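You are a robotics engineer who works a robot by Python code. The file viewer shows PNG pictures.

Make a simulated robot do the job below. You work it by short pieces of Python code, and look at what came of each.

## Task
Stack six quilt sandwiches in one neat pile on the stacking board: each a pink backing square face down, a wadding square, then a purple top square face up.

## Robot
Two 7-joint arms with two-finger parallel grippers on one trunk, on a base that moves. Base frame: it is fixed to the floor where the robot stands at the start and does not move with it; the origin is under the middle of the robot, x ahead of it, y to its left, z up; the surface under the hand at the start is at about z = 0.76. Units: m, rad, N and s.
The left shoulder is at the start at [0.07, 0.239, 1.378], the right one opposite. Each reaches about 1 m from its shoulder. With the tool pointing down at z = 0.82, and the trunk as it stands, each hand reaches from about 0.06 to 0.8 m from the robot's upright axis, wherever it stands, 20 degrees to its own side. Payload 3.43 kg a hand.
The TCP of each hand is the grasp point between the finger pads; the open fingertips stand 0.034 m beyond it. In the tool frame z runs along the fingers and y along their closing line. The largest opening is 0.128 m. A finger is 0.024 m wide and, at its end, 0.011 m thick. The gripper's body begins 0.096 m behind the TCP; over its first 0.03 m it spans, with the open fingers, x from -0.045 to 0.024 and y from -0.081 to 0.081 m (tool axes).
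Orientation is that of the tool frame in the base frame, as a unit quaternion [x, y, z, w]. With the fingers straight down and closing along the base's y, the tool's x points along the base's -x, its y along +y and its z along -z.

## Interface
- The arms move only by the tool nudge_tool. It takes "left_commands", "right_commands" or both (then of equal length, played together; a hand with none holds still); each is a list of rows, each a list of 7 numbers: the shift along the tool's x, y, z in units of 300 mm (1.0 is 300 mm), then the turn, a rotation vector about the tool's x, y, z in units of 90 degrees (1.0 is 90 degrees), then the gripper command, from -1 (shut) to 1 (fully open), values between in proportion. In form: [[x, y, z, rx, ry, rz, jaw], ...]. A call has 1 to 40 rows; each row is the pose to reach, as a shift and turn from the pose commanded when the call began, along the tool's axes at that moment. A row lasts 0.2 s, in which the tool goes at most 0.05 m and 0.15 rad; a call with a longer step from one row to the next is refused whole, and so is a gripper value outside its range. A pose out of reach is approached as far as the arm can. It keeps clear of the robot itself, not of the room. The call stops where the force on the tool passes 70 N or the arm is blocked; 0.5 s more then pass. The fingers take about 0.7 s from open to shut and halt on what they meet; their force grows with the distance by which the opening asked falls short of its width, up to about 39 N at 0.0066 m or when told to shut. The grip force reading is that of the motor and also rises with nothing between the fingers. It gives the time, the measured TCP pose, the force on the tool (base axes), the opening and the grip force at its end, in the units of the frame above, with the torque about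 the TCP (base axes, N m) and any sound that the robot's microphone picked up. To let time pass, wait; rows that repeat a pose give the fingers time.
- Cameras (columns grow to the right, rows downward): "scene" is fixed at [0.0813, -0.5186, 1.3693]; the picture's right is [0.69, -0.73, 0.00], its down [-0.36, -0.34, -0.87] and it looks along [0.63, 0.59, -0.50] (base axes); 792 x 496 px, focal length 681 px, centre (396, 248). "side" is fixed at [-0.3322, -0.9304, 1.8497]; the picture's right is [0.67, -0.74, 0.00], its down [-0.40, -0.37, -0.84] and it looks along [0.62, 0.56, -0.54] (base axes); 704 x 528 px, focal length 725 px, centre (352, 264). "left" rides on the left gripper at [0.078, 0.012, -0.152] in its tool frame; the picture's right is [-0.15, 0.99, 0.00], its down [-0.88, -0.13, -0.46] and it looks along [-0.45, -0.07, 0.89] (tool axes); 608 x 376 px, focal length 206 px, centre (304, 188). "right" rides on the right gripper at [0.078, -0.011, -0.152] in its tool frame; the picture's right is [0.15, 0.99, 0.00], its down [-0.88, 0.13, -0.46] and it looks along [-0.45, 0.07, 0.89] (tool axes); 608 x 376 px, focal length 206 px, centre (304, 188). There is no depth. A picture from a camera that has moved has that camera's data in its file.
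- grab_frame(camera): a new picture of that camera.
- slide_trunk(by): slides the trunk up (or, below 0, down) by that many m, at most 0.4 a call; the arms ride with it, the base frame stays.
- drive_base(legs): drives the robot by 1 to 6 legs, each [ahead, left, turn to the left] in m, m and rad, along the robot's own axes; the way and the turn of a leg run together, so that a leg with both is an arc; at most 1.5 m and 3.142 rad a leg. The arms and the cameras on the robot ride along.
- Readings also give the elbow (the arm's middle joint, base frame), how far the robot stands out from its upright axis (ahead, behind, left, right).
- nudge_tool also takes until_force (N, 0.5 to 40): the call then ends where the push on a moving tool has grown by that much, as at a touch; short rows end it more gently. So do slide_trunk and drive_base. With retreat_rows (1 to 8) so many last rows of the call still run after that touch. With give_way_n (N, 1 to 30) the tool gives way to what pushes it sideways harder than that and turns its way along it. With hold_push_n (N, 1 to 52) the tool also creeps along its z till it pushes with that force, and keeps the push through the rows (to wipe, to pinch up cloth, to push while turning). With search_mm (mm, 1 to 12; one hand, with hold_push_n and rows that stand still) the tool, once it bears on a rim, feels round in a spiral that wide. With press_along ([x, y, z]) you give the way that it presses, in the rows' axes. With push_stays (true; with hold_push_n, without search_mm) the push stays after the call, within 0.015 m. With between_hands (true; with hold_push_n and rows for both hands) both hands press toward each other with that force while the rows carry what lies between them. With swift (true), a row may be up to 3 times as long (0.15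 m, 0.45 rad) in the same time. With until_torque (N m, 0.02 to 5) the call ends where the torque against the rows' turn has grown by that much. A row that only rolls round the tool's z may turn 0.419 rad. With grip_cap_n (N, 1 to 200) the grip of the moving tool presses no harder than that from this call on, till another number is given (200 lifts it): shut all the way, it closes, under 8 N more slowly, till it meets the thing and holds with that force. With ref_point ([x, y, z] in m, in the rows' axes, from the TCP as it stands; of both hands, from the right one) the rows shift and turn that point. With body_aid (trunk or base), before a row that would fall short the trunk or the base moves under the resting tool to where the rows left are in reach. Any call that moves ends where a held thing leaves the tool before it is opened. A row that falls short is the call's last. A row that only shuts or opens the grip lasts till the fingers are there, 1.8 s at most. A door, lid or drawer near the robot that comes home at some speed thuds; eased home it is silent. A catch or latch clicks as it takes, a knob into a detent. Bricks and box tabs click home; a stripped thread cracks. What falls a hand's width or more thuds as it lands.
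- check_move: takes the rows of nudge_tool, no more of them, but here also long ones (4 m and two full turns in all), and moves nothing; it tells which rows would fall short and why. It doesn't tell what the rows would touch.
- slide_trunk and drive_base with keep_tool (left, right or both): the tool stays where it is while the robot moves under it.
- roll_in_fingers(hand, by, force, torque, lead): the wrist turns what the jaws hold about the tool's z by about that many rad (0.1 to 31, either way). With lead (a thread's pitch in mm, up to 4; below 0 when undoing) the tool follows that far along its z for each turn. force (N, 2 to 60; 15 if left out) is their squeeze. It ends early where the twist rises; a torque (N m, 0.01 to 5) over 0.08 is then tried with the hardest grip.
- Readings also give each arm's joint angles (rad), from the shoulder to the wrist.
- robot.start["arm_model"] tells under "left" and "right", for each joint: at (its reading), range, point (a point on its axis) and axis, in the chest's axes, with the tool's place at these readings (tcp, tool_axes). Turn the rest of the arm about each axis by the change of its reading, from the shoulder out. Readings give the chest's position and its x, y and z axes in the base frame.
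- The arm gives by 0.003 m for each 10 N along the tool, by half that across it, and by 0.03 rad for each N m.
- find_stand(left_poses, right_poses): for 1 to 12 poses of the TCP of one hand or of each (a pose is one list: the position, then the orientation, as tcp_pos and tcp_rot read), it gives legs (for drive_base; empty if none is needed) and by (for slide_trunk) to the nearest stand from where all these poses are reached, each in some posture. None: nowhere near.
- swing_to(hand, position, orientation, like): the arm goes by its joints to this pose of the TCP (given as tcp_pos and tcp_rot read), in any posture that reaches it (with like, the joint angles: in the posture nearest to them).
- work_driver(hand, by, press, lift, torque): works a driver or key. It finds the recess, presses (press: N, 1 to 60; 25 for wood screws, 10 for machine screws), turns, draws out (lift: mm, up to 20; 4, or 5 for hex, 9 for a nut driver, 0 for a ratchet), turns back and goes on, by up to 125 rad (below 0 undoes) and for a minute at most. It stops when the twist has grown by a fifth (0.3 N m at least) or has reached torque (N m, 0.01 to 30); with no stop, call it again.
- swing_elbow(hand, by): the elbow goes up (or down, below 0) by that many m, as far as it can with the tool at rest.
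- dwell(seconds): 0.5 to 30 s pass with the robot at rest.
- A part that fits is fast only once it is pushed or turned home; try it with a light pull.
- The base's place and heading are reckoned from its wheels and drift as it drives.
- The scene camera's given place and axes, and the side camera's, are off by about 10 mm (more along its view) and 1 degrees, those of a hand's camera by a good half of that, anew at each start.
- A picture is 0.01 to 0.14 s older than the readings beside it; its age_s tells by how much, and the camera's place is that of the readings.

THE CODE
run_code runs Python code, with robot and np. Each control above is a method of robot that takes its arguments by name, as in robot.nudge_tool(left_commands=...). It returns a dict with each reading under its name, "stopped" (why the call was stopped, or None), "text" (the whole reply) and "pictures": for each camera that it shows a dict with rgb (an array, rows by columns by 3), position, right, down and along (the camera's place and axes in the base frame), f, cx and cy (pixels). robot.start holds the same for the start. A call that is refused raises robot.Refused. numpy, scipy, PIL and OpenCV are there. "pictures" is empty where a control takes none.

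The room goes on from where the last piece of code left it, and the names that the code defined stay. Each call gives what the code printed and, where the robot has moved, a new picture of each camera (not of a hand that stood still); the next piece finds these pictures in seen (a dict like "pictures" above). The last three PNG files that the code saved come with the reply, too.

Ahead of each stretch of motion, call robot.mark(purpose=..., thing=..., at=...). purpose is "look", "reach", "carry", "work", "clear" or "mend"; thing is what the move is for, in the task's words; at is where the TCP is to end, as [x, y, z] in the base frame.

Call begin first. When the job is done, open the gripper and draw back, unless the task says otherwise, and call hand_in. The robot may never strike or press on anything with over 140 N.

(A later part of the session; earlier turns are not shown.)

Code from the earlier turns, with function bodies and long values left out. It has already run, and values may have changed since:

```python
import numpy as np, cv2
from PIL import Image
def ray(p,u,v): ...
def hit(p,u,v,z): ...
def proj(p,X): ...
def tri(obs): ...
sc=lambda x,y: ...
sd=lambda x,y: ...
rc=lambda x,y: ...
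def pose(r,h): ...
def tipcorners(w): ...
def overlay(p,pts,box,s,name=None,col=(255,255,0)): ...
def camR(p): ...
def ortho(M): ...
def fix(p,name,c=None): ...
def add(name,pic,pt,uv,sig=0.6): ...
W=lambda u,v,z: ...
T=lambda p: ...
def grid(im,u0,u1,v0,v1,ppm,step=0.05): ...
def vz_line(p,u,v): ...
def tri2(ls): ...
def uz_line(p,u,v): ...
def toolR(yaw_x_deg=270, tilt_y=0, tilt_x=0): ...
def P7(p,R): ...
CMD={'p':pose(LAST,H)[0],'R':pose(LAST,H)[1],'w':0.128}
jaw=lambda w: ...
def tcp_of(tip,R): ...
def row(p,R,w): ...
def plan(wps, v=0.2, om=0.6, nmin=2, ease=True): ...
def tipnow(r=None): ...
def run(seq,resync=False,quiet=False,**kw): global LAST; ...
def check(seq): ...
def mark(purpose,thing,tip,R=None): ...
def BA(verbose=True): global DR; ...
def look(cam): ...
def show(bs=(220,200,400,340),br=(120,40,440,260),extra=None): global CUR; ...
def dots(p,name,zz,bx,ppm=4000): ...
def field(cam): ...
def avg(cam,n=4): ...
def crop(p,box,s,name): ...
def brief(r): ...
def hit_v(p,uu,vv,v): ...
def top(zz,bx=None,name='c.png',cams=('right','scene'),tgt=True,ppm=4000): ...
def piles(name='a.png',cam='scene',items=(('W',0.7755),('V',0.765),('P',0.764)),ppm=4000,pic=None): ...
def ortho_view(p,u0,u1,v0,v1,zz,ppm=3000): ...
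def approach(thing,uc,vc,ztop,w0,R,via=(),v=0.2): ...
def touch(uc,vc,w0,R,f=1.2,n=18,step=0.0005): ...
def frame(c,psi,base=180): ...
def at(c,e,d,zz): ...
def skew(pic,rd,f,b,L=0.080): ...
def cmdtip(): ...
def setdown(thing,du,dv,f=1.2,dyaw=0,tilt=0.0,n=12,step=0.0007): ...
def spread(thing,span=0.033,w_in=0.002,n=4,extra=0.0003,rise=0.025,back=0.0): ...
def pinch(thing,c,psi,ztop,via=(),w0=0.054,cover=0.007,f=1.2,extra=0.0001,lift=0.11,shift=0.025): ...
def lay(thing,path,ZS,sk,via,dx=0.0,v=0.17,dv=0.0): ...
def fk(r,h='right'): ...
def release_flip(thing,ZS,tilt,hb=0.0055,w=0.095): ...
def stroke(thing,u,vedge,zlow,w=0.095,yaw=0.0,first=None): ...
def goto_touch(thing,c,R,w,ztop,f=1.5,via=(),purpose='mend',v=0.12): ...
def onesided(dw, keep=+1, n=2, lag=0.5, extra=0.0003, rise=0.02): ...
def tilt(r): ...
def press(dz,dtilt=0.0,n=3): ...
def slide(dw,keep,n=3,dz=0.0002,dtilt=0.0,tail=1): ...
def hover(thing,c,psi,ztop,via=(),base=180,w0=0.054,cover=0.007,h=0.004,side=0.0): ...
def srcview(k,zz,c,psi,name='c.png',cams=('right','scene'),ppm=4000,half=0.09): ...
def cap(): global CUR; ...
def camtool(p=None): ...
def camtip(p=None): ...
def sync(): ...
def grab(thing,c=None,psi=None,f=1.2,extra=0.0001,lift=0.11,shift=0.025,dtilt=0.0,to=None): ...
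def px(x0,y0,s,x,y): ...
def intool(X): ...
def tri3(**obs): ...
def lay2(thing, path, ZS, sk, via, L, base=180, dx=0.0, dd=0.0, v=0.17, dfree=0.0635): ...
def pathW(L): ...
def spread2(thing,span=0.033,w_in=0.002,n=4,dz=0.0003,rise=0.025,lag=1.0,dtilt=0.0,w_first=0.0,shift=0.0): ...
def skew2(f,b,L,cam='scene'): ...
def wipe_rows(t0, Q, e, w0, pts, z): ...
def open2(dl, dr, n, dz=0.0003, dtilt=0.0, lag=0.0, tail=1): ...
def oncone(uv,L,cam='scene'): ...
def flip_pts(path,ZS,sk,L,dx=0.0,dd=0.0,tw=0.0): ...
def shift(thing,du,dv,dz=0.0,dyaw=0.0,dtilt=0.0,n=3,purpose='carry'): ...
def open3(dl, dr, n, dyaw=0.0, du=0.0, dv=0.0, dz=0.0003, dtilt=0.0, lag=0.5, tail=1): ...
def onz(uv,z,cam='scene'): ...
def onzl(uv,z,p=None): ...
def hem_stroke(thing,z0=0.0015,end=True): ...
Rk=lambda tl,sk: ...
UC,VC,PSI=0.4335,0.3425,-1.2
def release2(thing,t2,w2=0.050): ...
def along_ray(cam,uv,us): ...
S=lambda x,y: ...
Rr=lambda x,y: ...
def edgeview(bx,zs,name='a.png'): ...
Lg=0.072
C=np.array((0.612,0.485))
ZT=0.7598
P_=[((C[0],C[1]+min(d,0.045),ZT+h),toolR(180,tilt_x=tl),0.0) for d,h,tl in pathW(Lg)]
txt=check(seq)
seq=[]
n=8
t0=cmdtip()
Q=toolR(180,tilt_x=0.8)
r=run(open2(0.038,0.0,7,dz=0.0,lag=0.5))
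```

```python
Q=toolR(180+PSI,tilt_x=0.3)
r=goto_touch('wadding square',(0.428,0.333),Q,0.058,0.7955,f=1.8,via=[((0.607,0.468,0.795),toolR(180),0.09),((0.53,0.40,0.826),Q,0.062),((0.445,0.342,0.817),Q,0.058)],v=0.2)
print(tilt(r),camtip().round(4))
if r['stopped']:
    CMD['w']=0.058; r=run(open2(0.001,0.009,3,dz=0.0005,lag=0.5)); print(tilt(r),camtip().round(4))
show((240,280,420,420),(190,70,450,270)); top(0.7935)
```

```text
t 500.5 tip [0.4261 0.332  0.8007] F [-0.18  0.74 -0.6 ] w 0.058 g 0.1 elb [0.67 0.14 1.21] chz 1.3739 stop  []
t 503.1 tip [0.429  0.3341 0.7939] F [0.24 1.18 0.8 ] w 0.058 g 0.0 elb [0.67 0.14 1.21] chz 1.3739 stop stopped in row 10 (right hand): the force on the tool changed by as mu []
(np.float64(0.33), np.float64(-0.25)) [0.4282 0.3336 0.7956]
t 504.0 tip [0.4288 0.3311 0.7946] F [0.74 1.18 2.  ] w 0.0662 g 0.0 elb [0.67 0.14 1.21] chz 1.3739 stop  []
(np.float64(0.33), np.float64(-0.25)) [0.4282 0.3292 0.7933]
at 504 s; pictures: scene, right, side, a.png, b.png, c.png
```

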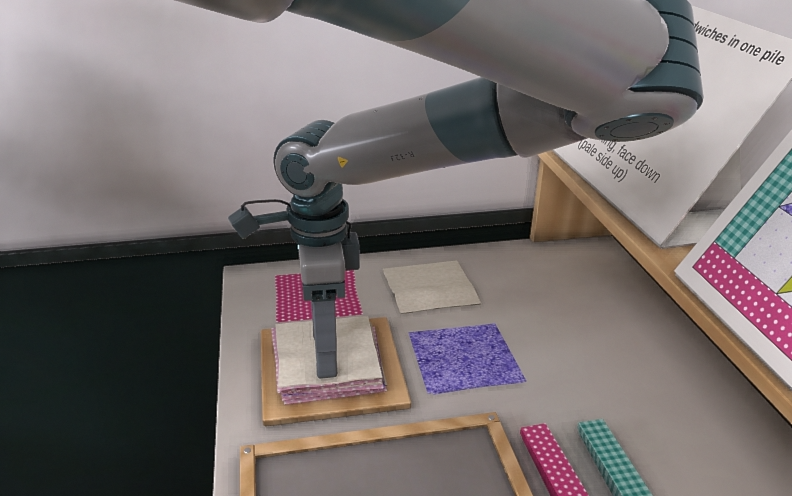

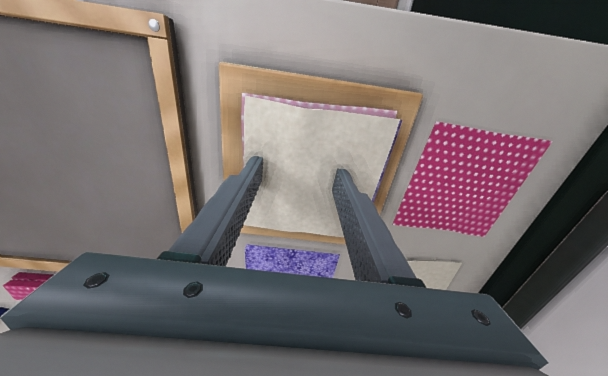

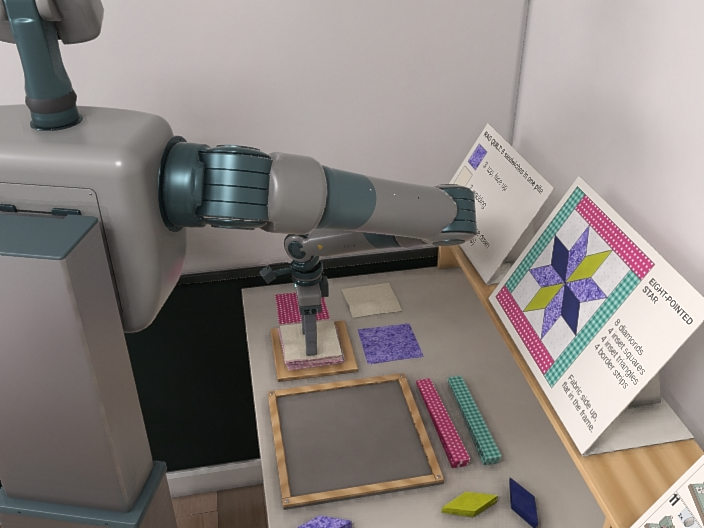

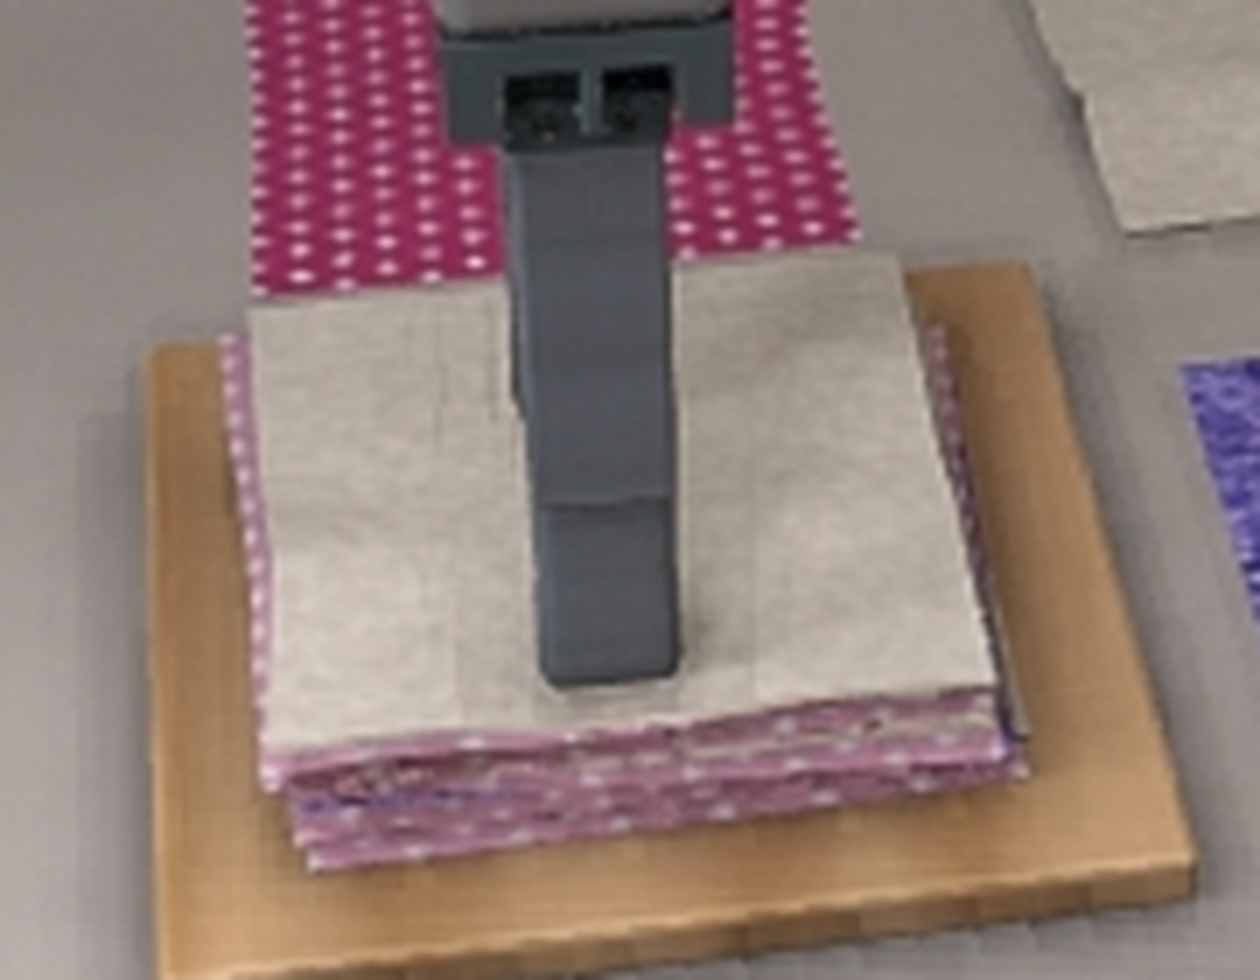

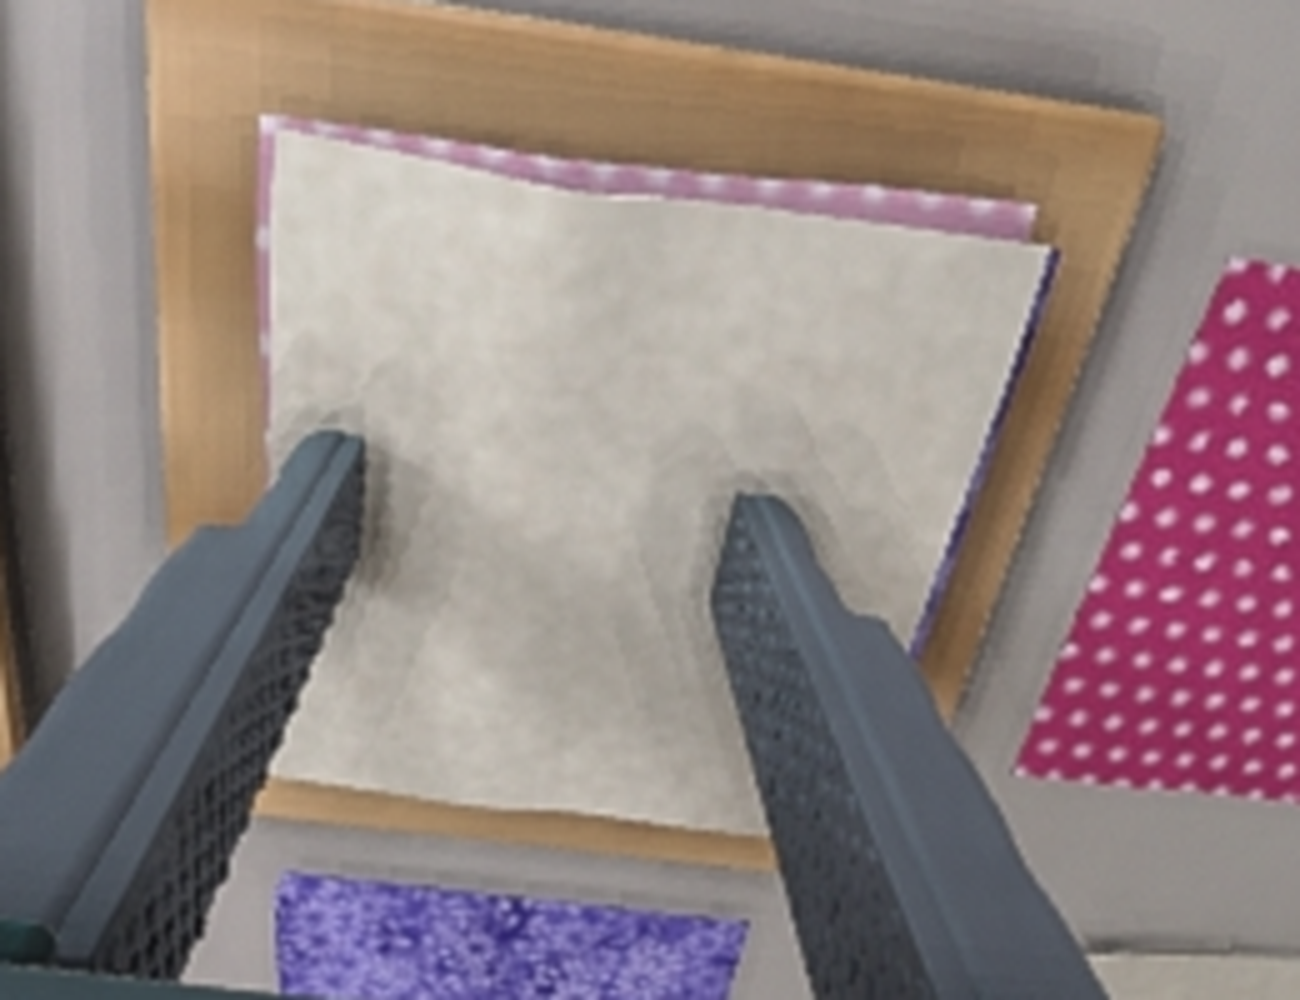

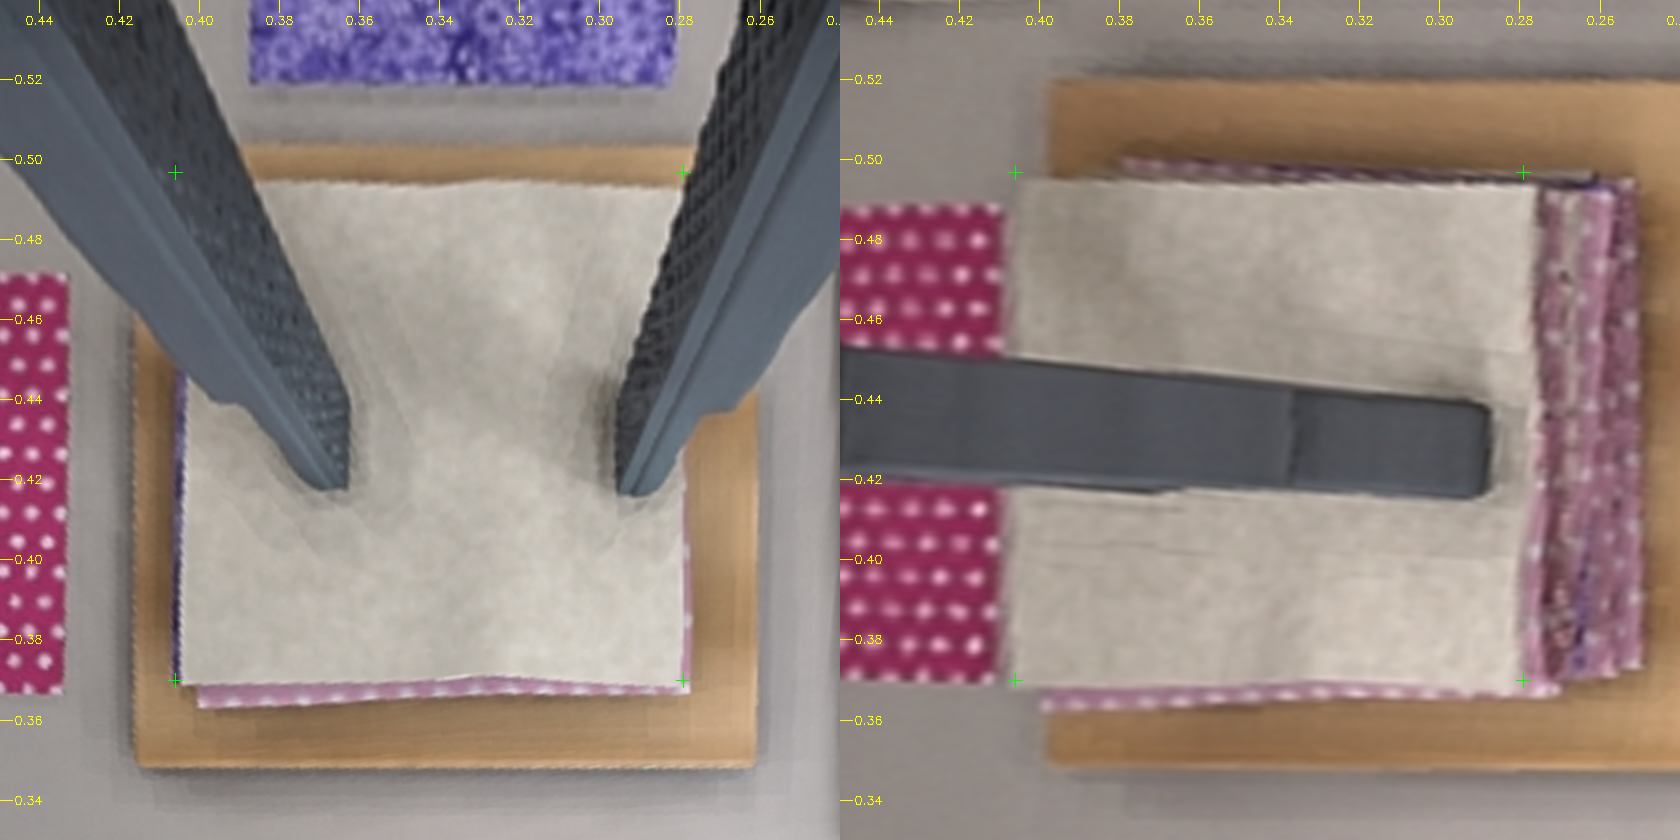

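```python
UC,VC=0.4318,0.3412; ZS=0.7950
c=(0.6155,0.336); psi=0.0; t0=tipnow(); Q=CMD['R']
hover('purple top square',c,psi,0.762,via=[((t0[0],t0[1],t0[2]+0.010),Q),((0.47,0.32,0.824),toolR(180)),((0.57,0.309,0.803),toolR(180))],cover=0.009)
cap(); srcview(0,0.7605,c,psi,'c.png'); print(camtip().round(4))
```

```text
t 506.3 tip [0.6157 0.307  0.7664] F [-0.68  0.24  0.2 ] w 0.054 g 0.1 elb [0.7  0.06 1.25] chz 1.3741 stop  []
aim [0.6155 0.3085 0.762 ] tilt (np.float64(-0.07), np.float64(0.22))
[0.6172 0.3063 0.7674]
at 506 s; pictures: scene, right, side, c.png
```

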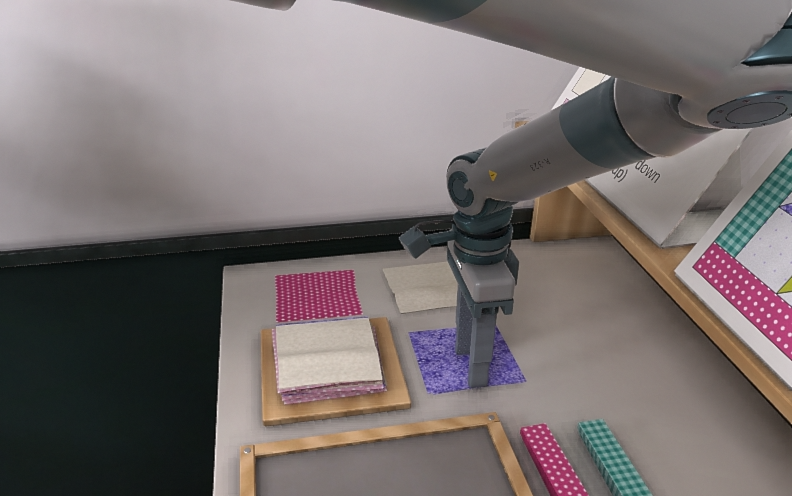

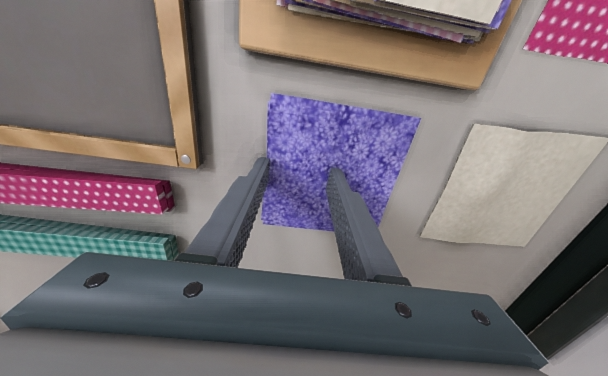

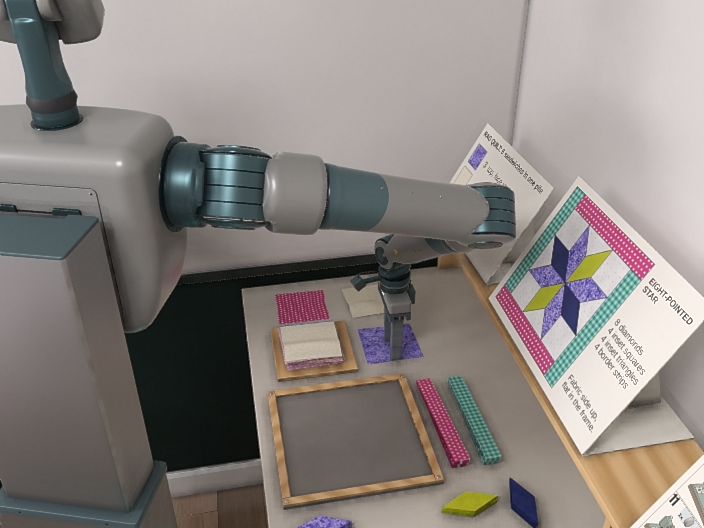

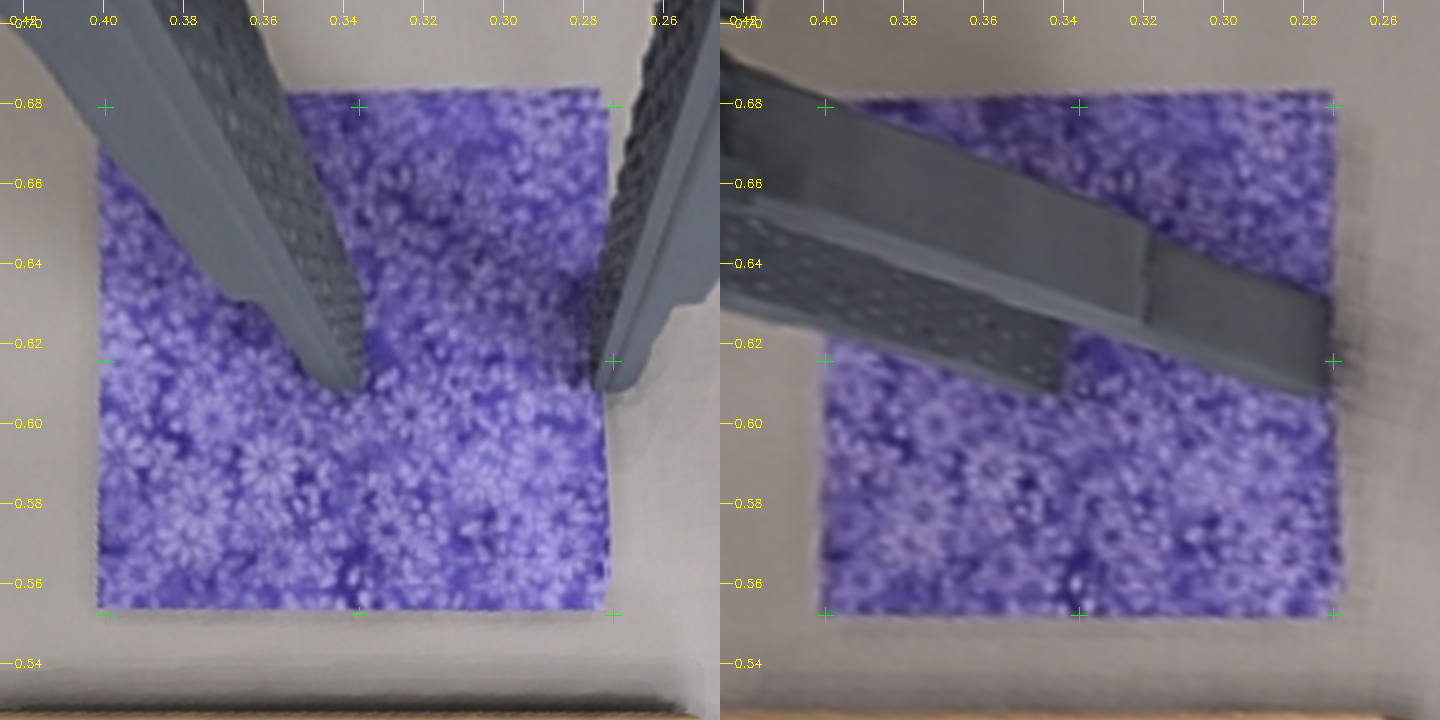

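```python
top(0.7935,name='c.png',cams=('scene',))
ok=grab('purple top square',(0.6165,0.3378),-0.3,f=1.5,extra=0.0002,lift=0,dtilt=-0.08)
show((390,290,560,410),(190,70,450,270))
```

```text
t 508.7 tip [0.6137 0.3112 0.7633] F [0.8 0.1 1.3] w 0.054 g 0.1 elb [0.7  0.06 1.25] chz 1.3741 stop stopped in row 9 (right hand): the force on the tool changed by as muc []
tilt (np.float64(-0.07), np.float64(0.22))
t 515.6 tip [0.614  0.3112 0.7632] F [0.9 0.3 2.3] w 0.0021 g 16.1 elb [0.7  0.06 1.24] chz 1.3741 stop  []
at 516 s; pictures: scene, right, side, c.png, a.png, b.png
```

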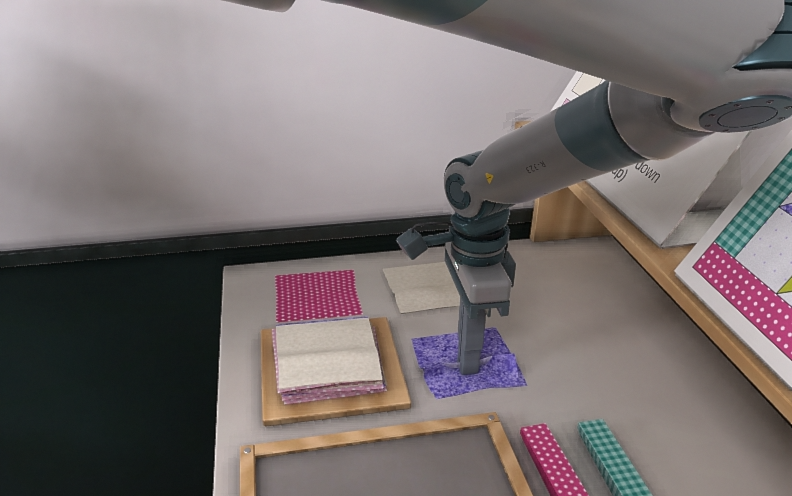

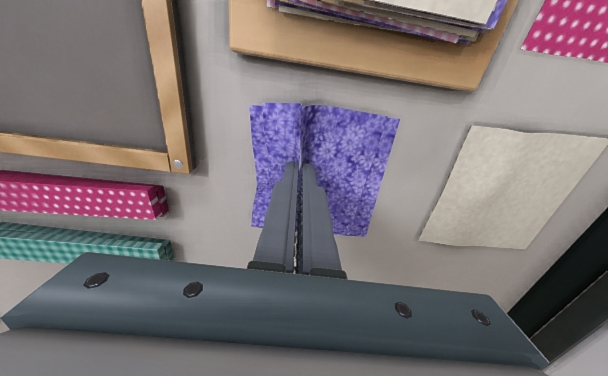

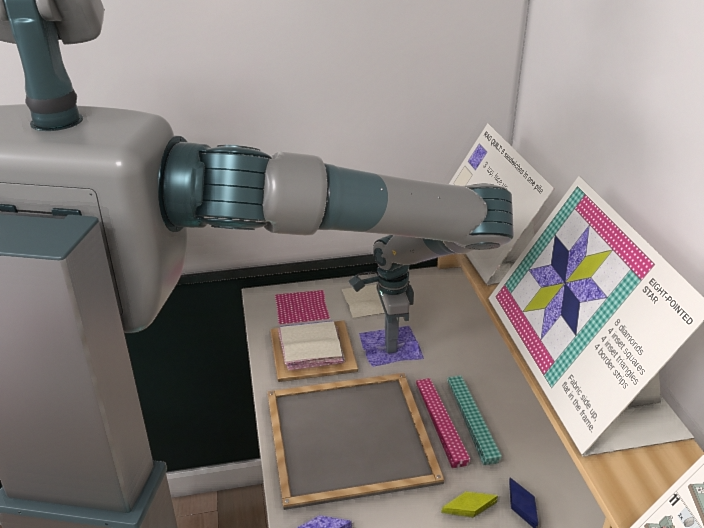

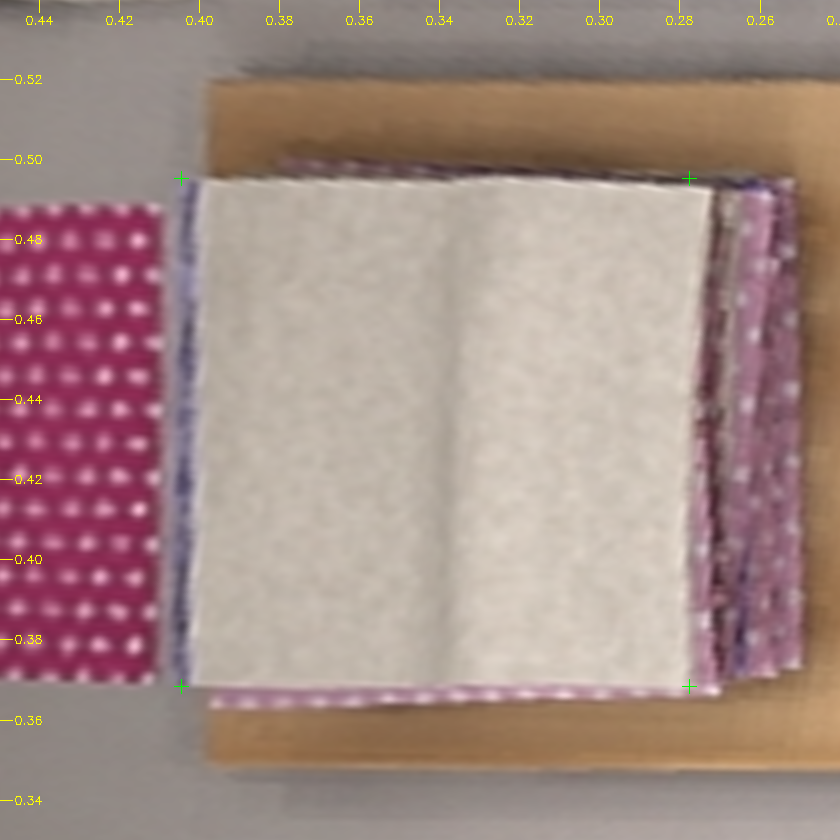

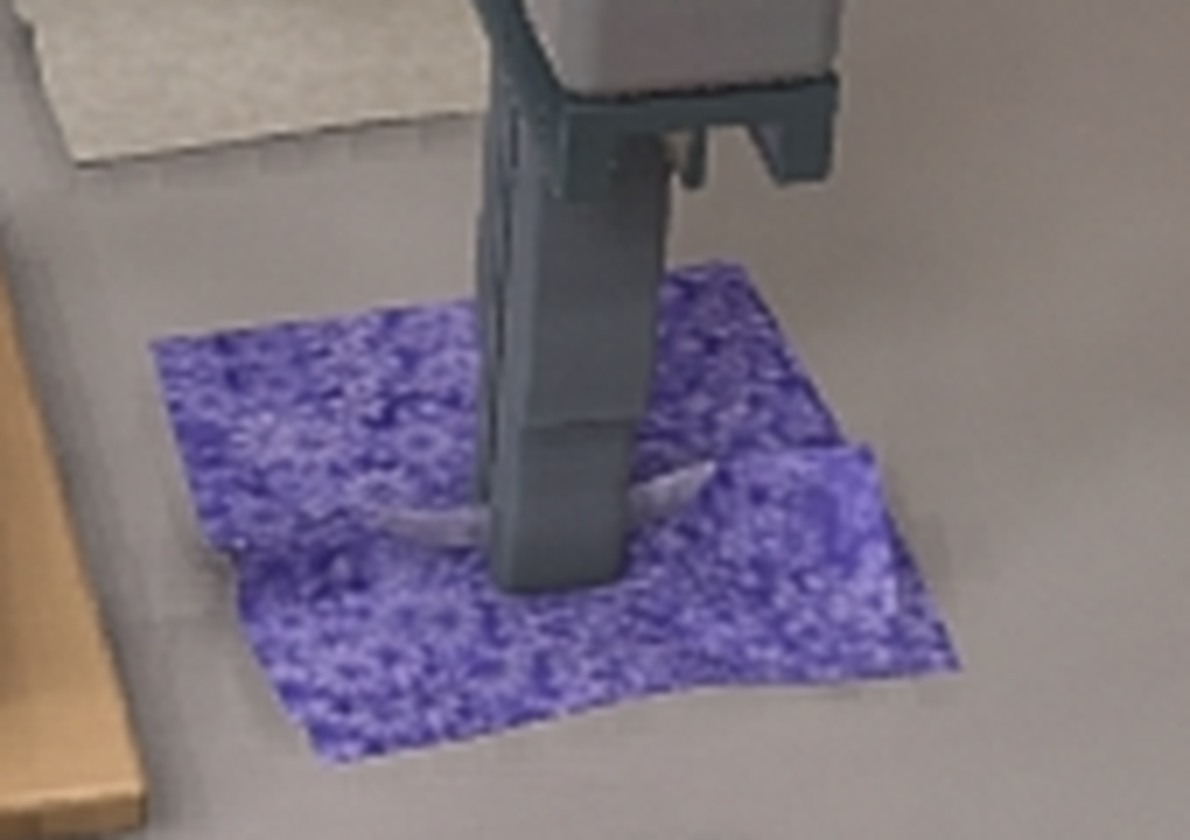

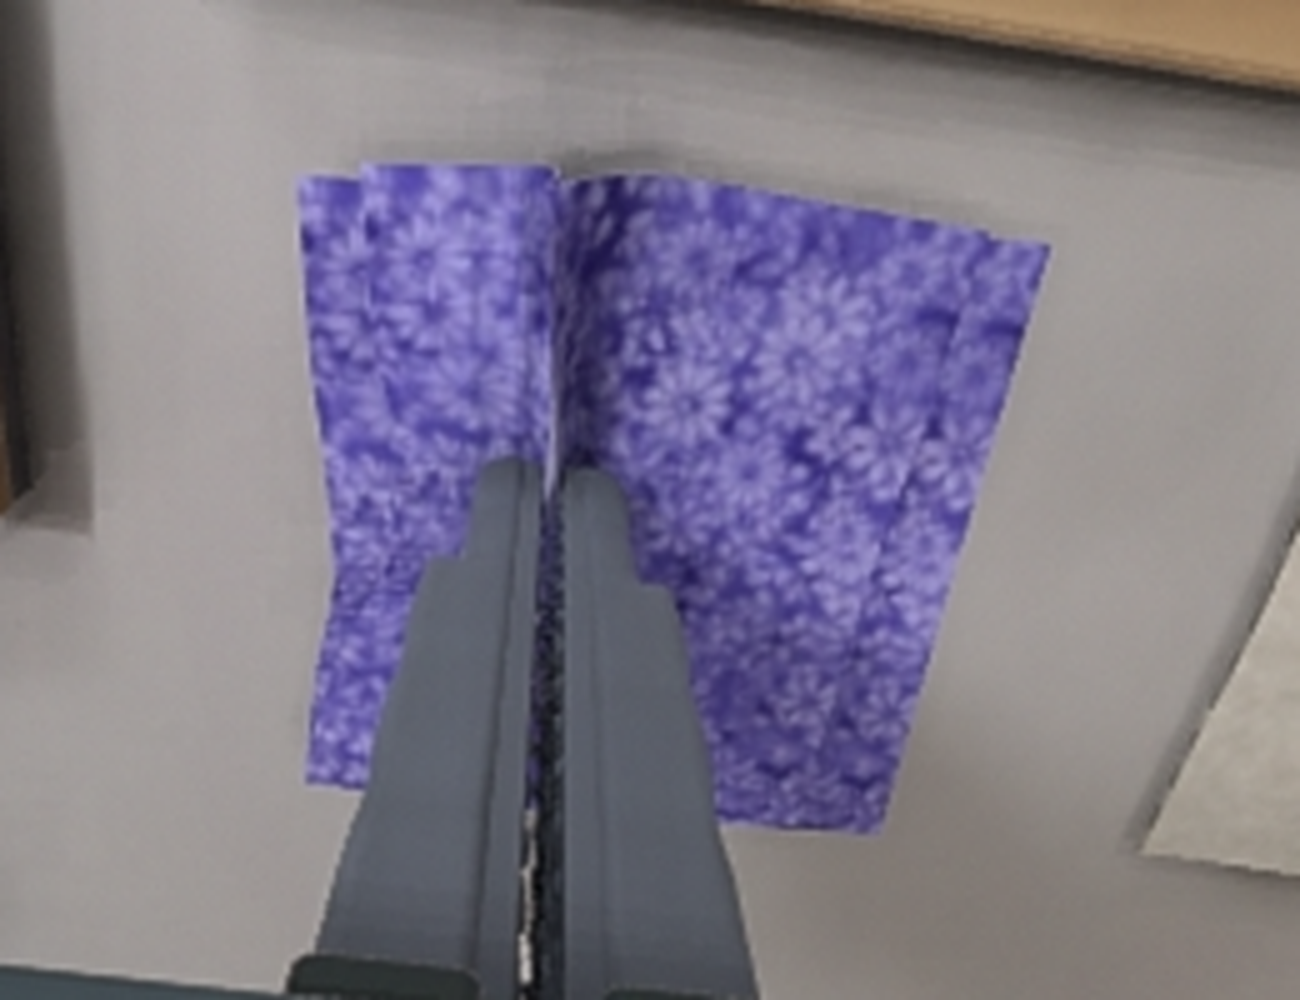

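```python
bx=(0.53,0.70,0.25,0.42)
Image.fromarray(np.hstack([grid(ortho_view(fix(CUR[c_],c_),*bx,0.7605,4000),*bx,4000,0.02) for c_ in('right','scene')])).save('c.png')
sync(); R=toolR(180-0.3); e=T(R[:,1])[:2]
t0=cmdtip(); t1=at(t0,e,0.025,t0[2]+0.14); mark('carry','purple top square',t1,R)
r=run(plan([(at(t0,e,0.003,t0[2]+0.035),R,0.0),(t1,R,0.0)],v=0.14))
show((370,200,560,410),(190,70,450,270))
```

```text
t 517.4 tip [0.6127 0.3366 0.9019] F [-0.42  0.06  0.8 ] w 0.0021 g 16.9 elb [0.72 0.04 1.3 ] chz 1.374 stop  []
at 518 s; pictures: scene, right, side, c.png, a.png, b.png
```

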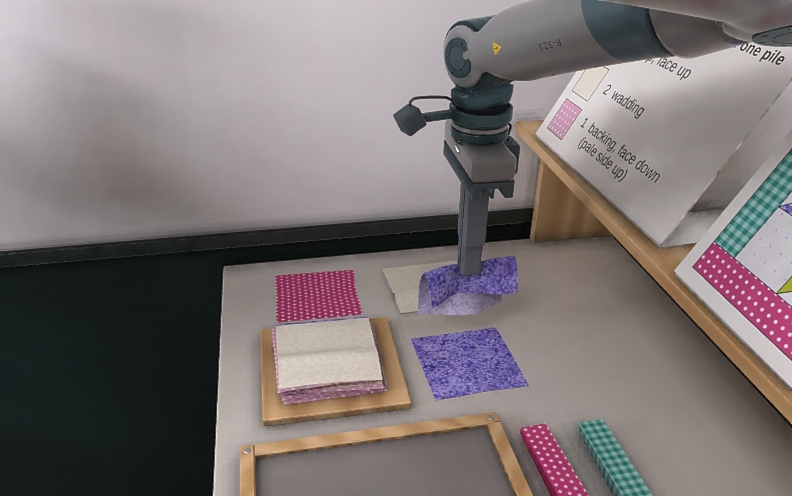

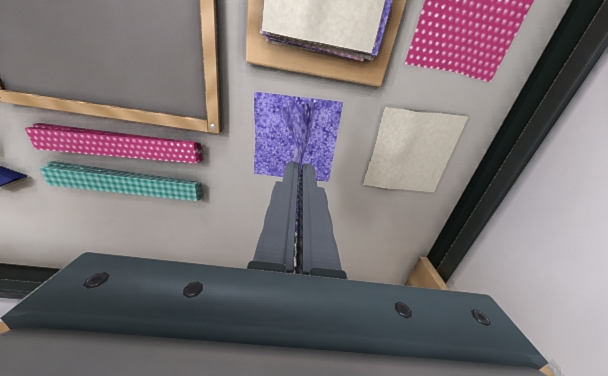

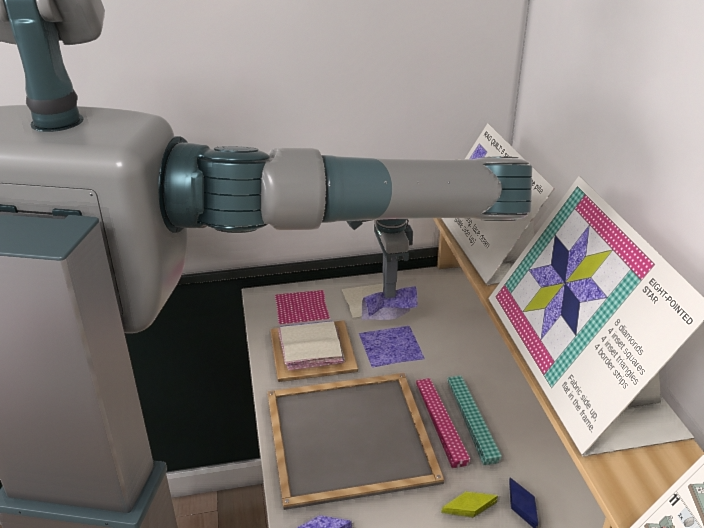

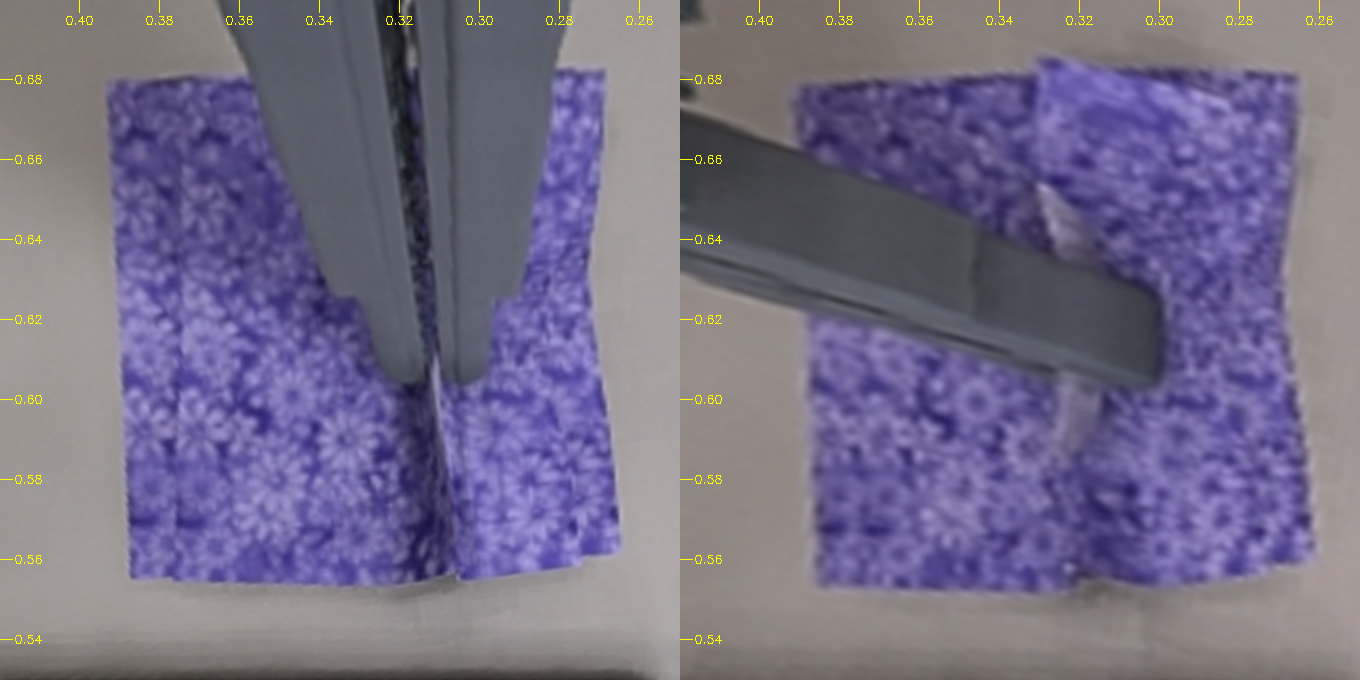

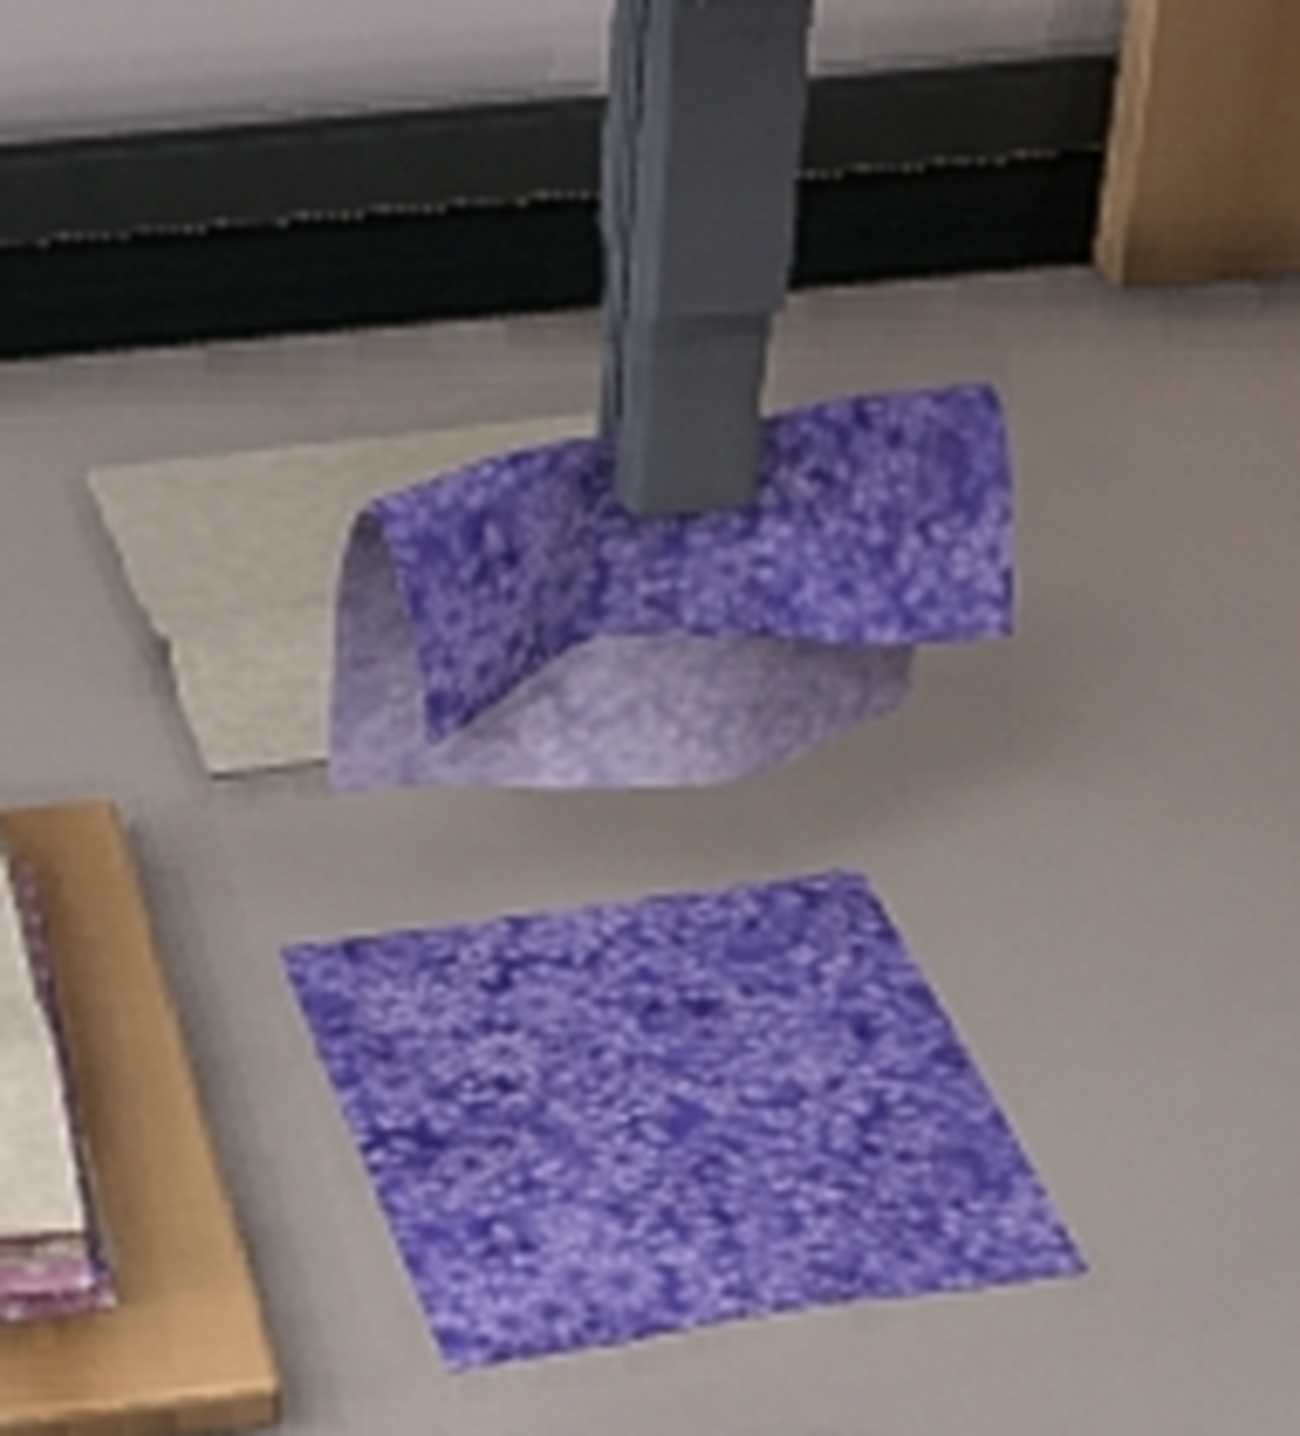

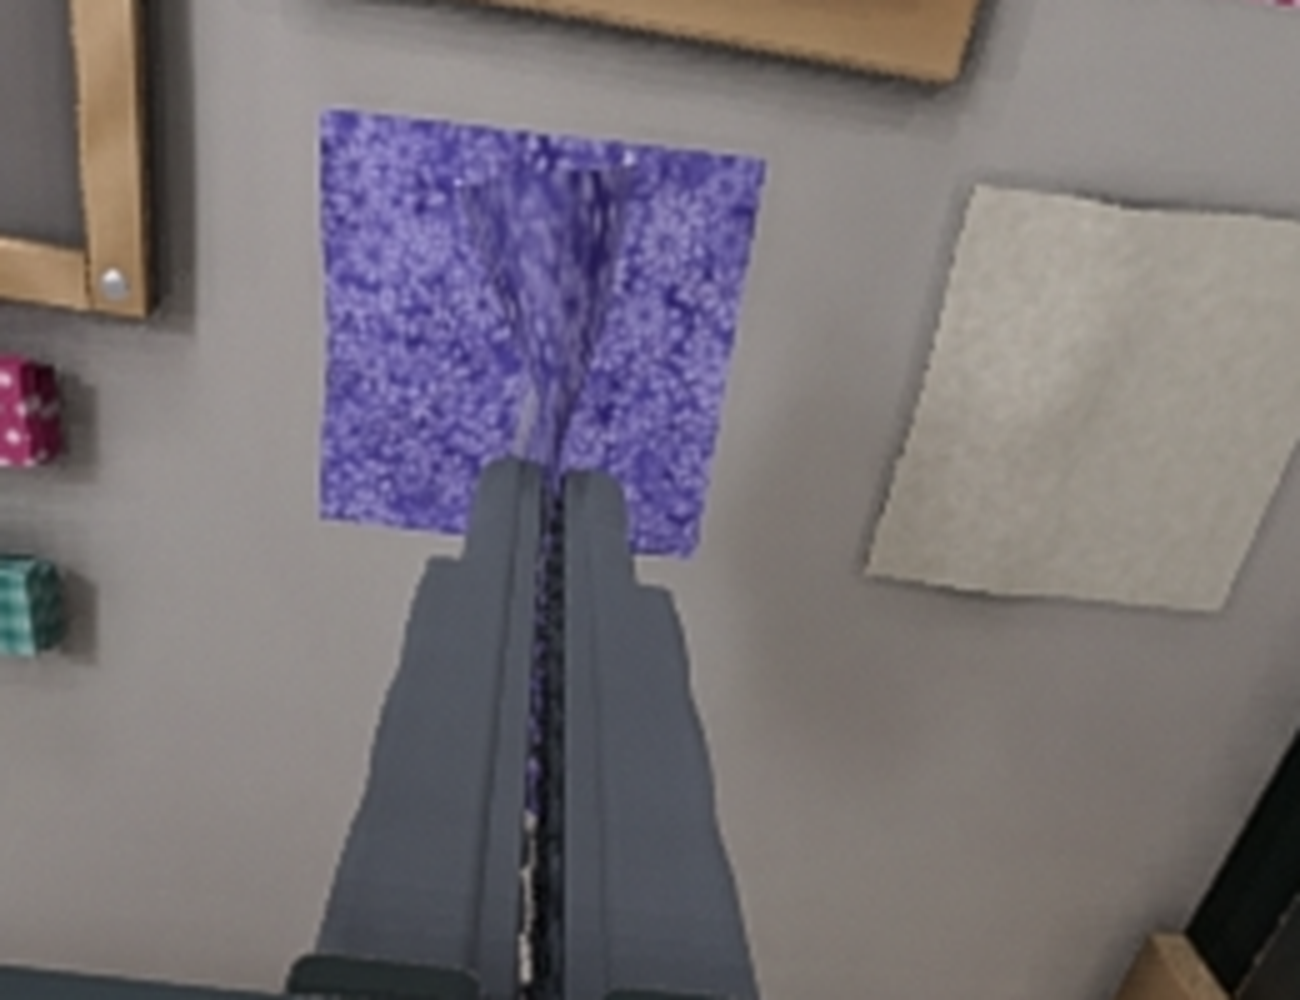

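```python
s=1300/190
print('leg front'); tri3(scene=px(370,200,s,330,792),right=px(190,70,5,632,168))
print('hem front'); tri3(scene=px(370,200,s,430,740),right=px(190,70,5,460,183))
print('crest front'); tri3(scene=px(370,200,s,372,502),right=px(190,70,5,555,178))
print('leg rear'); along_ray('scene',px(370,200,s,908,703),(0.662,0.666,0.670,0.674))
print('leg mid'); along_ray('scene',px(370,200,s,640,787),(0.608,0.613,0.618))
print('hem rear'); along_ray('scene',px(370,200,s,1012,632),(0.670,0.674,0.678,0.682))
print('hem mid'); along_ray('scene',px(370,200,s,660,633),(0.606,0.610,0.614))
print(camtip())
crop(avg('right'),(265,90,335,175),12,'a.png')
```

```text
leg front
table [0.5547 0.3465 0.8289] tool [0.0581 0.0107 0.0725] [array([ 1.2, -0. ]), array([ 0.5, -1.5])]
hem front
table [0.5621 0.3116 0.8648] tool [ 0.0506 -0.0244  0.0367] [array([-0.7,  0.1]), array([-0.2,  0.9])]
crest front
table [0.5543 0.3293 0.9056] tool [ 0.0585 -0.0069 -0.0042] [array([-0.4,  0. ]), array([-0.2,  0.7])]
leg rear
  u 0.662 [0.662  0.3327 0.8465] tool [-0.0493 -0.0031  0.0548]
  u 0.666 [0.666  0.3427 0.839 ] tool [-0.0533  0.007   0.0622]
  u 0.67 [0.67   0.3527 0.8315] tool [-0.0573  0.0171  0.0696]
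  u 0.674 [0.674  0.3627 0.8241] tool [-0.0613  0.0271  0.077 ]
leg mid
  u 0.608 [0.608  0.3262 0.8381] tool [ 0.0047 -0.0096  0.0632]
  u 0.613 [0.613  0.3416 0.8263] tool [-0.0003  0.0059  0.0749]
  u 0.618 [0.618  0.357  0.8145] tool [-0.0053  0.0214  0.0866]
hem rear
  u 0.67 [0.67   0.3065 0.8796] tool [-0.0572 -0.0295  0.0217]
  u 0.674 [0.674  0.3158 0.8729] tool [-0.0612 -0.0201  0.0284]
  u 0.678 [0.678  0.3252 0.8661] tool [-0.0652 -0.0107  0.0352]
  u 0.682 [0.682  0.3345 0.8593] tool [-0.0692 -0.0013  0.0419]
hem mid
  u 0.606 [0.606  0.3152 0.8808] tool [ 0.0068 -0.0208  0.0206]
  u 0.61 [0.61   0.3274 0.8721] tool [ 0.0028 -0.0085  0.0292]
  u 0.614 [0.614  0.3397 0.8633] tool [-0.0012  0.0038  0.0379]
[0.61279791 0.33633746 0.90118755]
at 518 s; pictures: a.png
```

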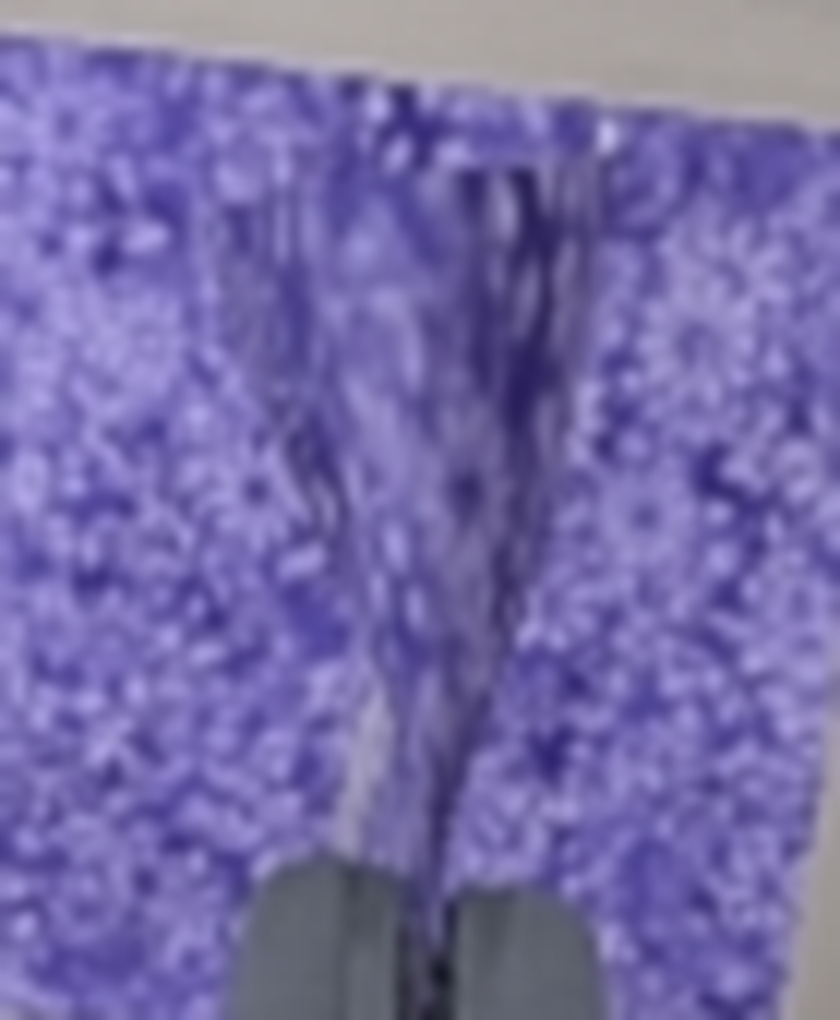

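```python
UC,VC=0.4318,0.3405
PATH_V5=[(0.066,0.094,0),(0.061,0.073,3),(0.048,0.062,10),(0.033,0.053,18),(0.018,0.046,26),(0.005,0.040,33),(-0.004,0.036,38)]
r=lay2('purple top square',PATH_V5,ZS,0.0,[(0.52,0.385,0.908)],0.065,dx=0.003)
show((240,260,420,420),(190,70,450,270)); CUR['left']=avg('left'); crop(CUR['left'],(0,130,90,230),9,'c.png')
```

```text
t 522.1 tip [0.4306 0.3363 0.8308] F [ 0.12  0.34 -0.9 ] w 0.0021 g 16.4 elb [0.59 0.25 1.21] chz 1.3738 stop  []
aim [0.4287 0.3366 0.831 ] settled [0.4297 0.3364 0.8312]
at 522 s; pictures: scene, right, side, a.png, b.png, c.png
```

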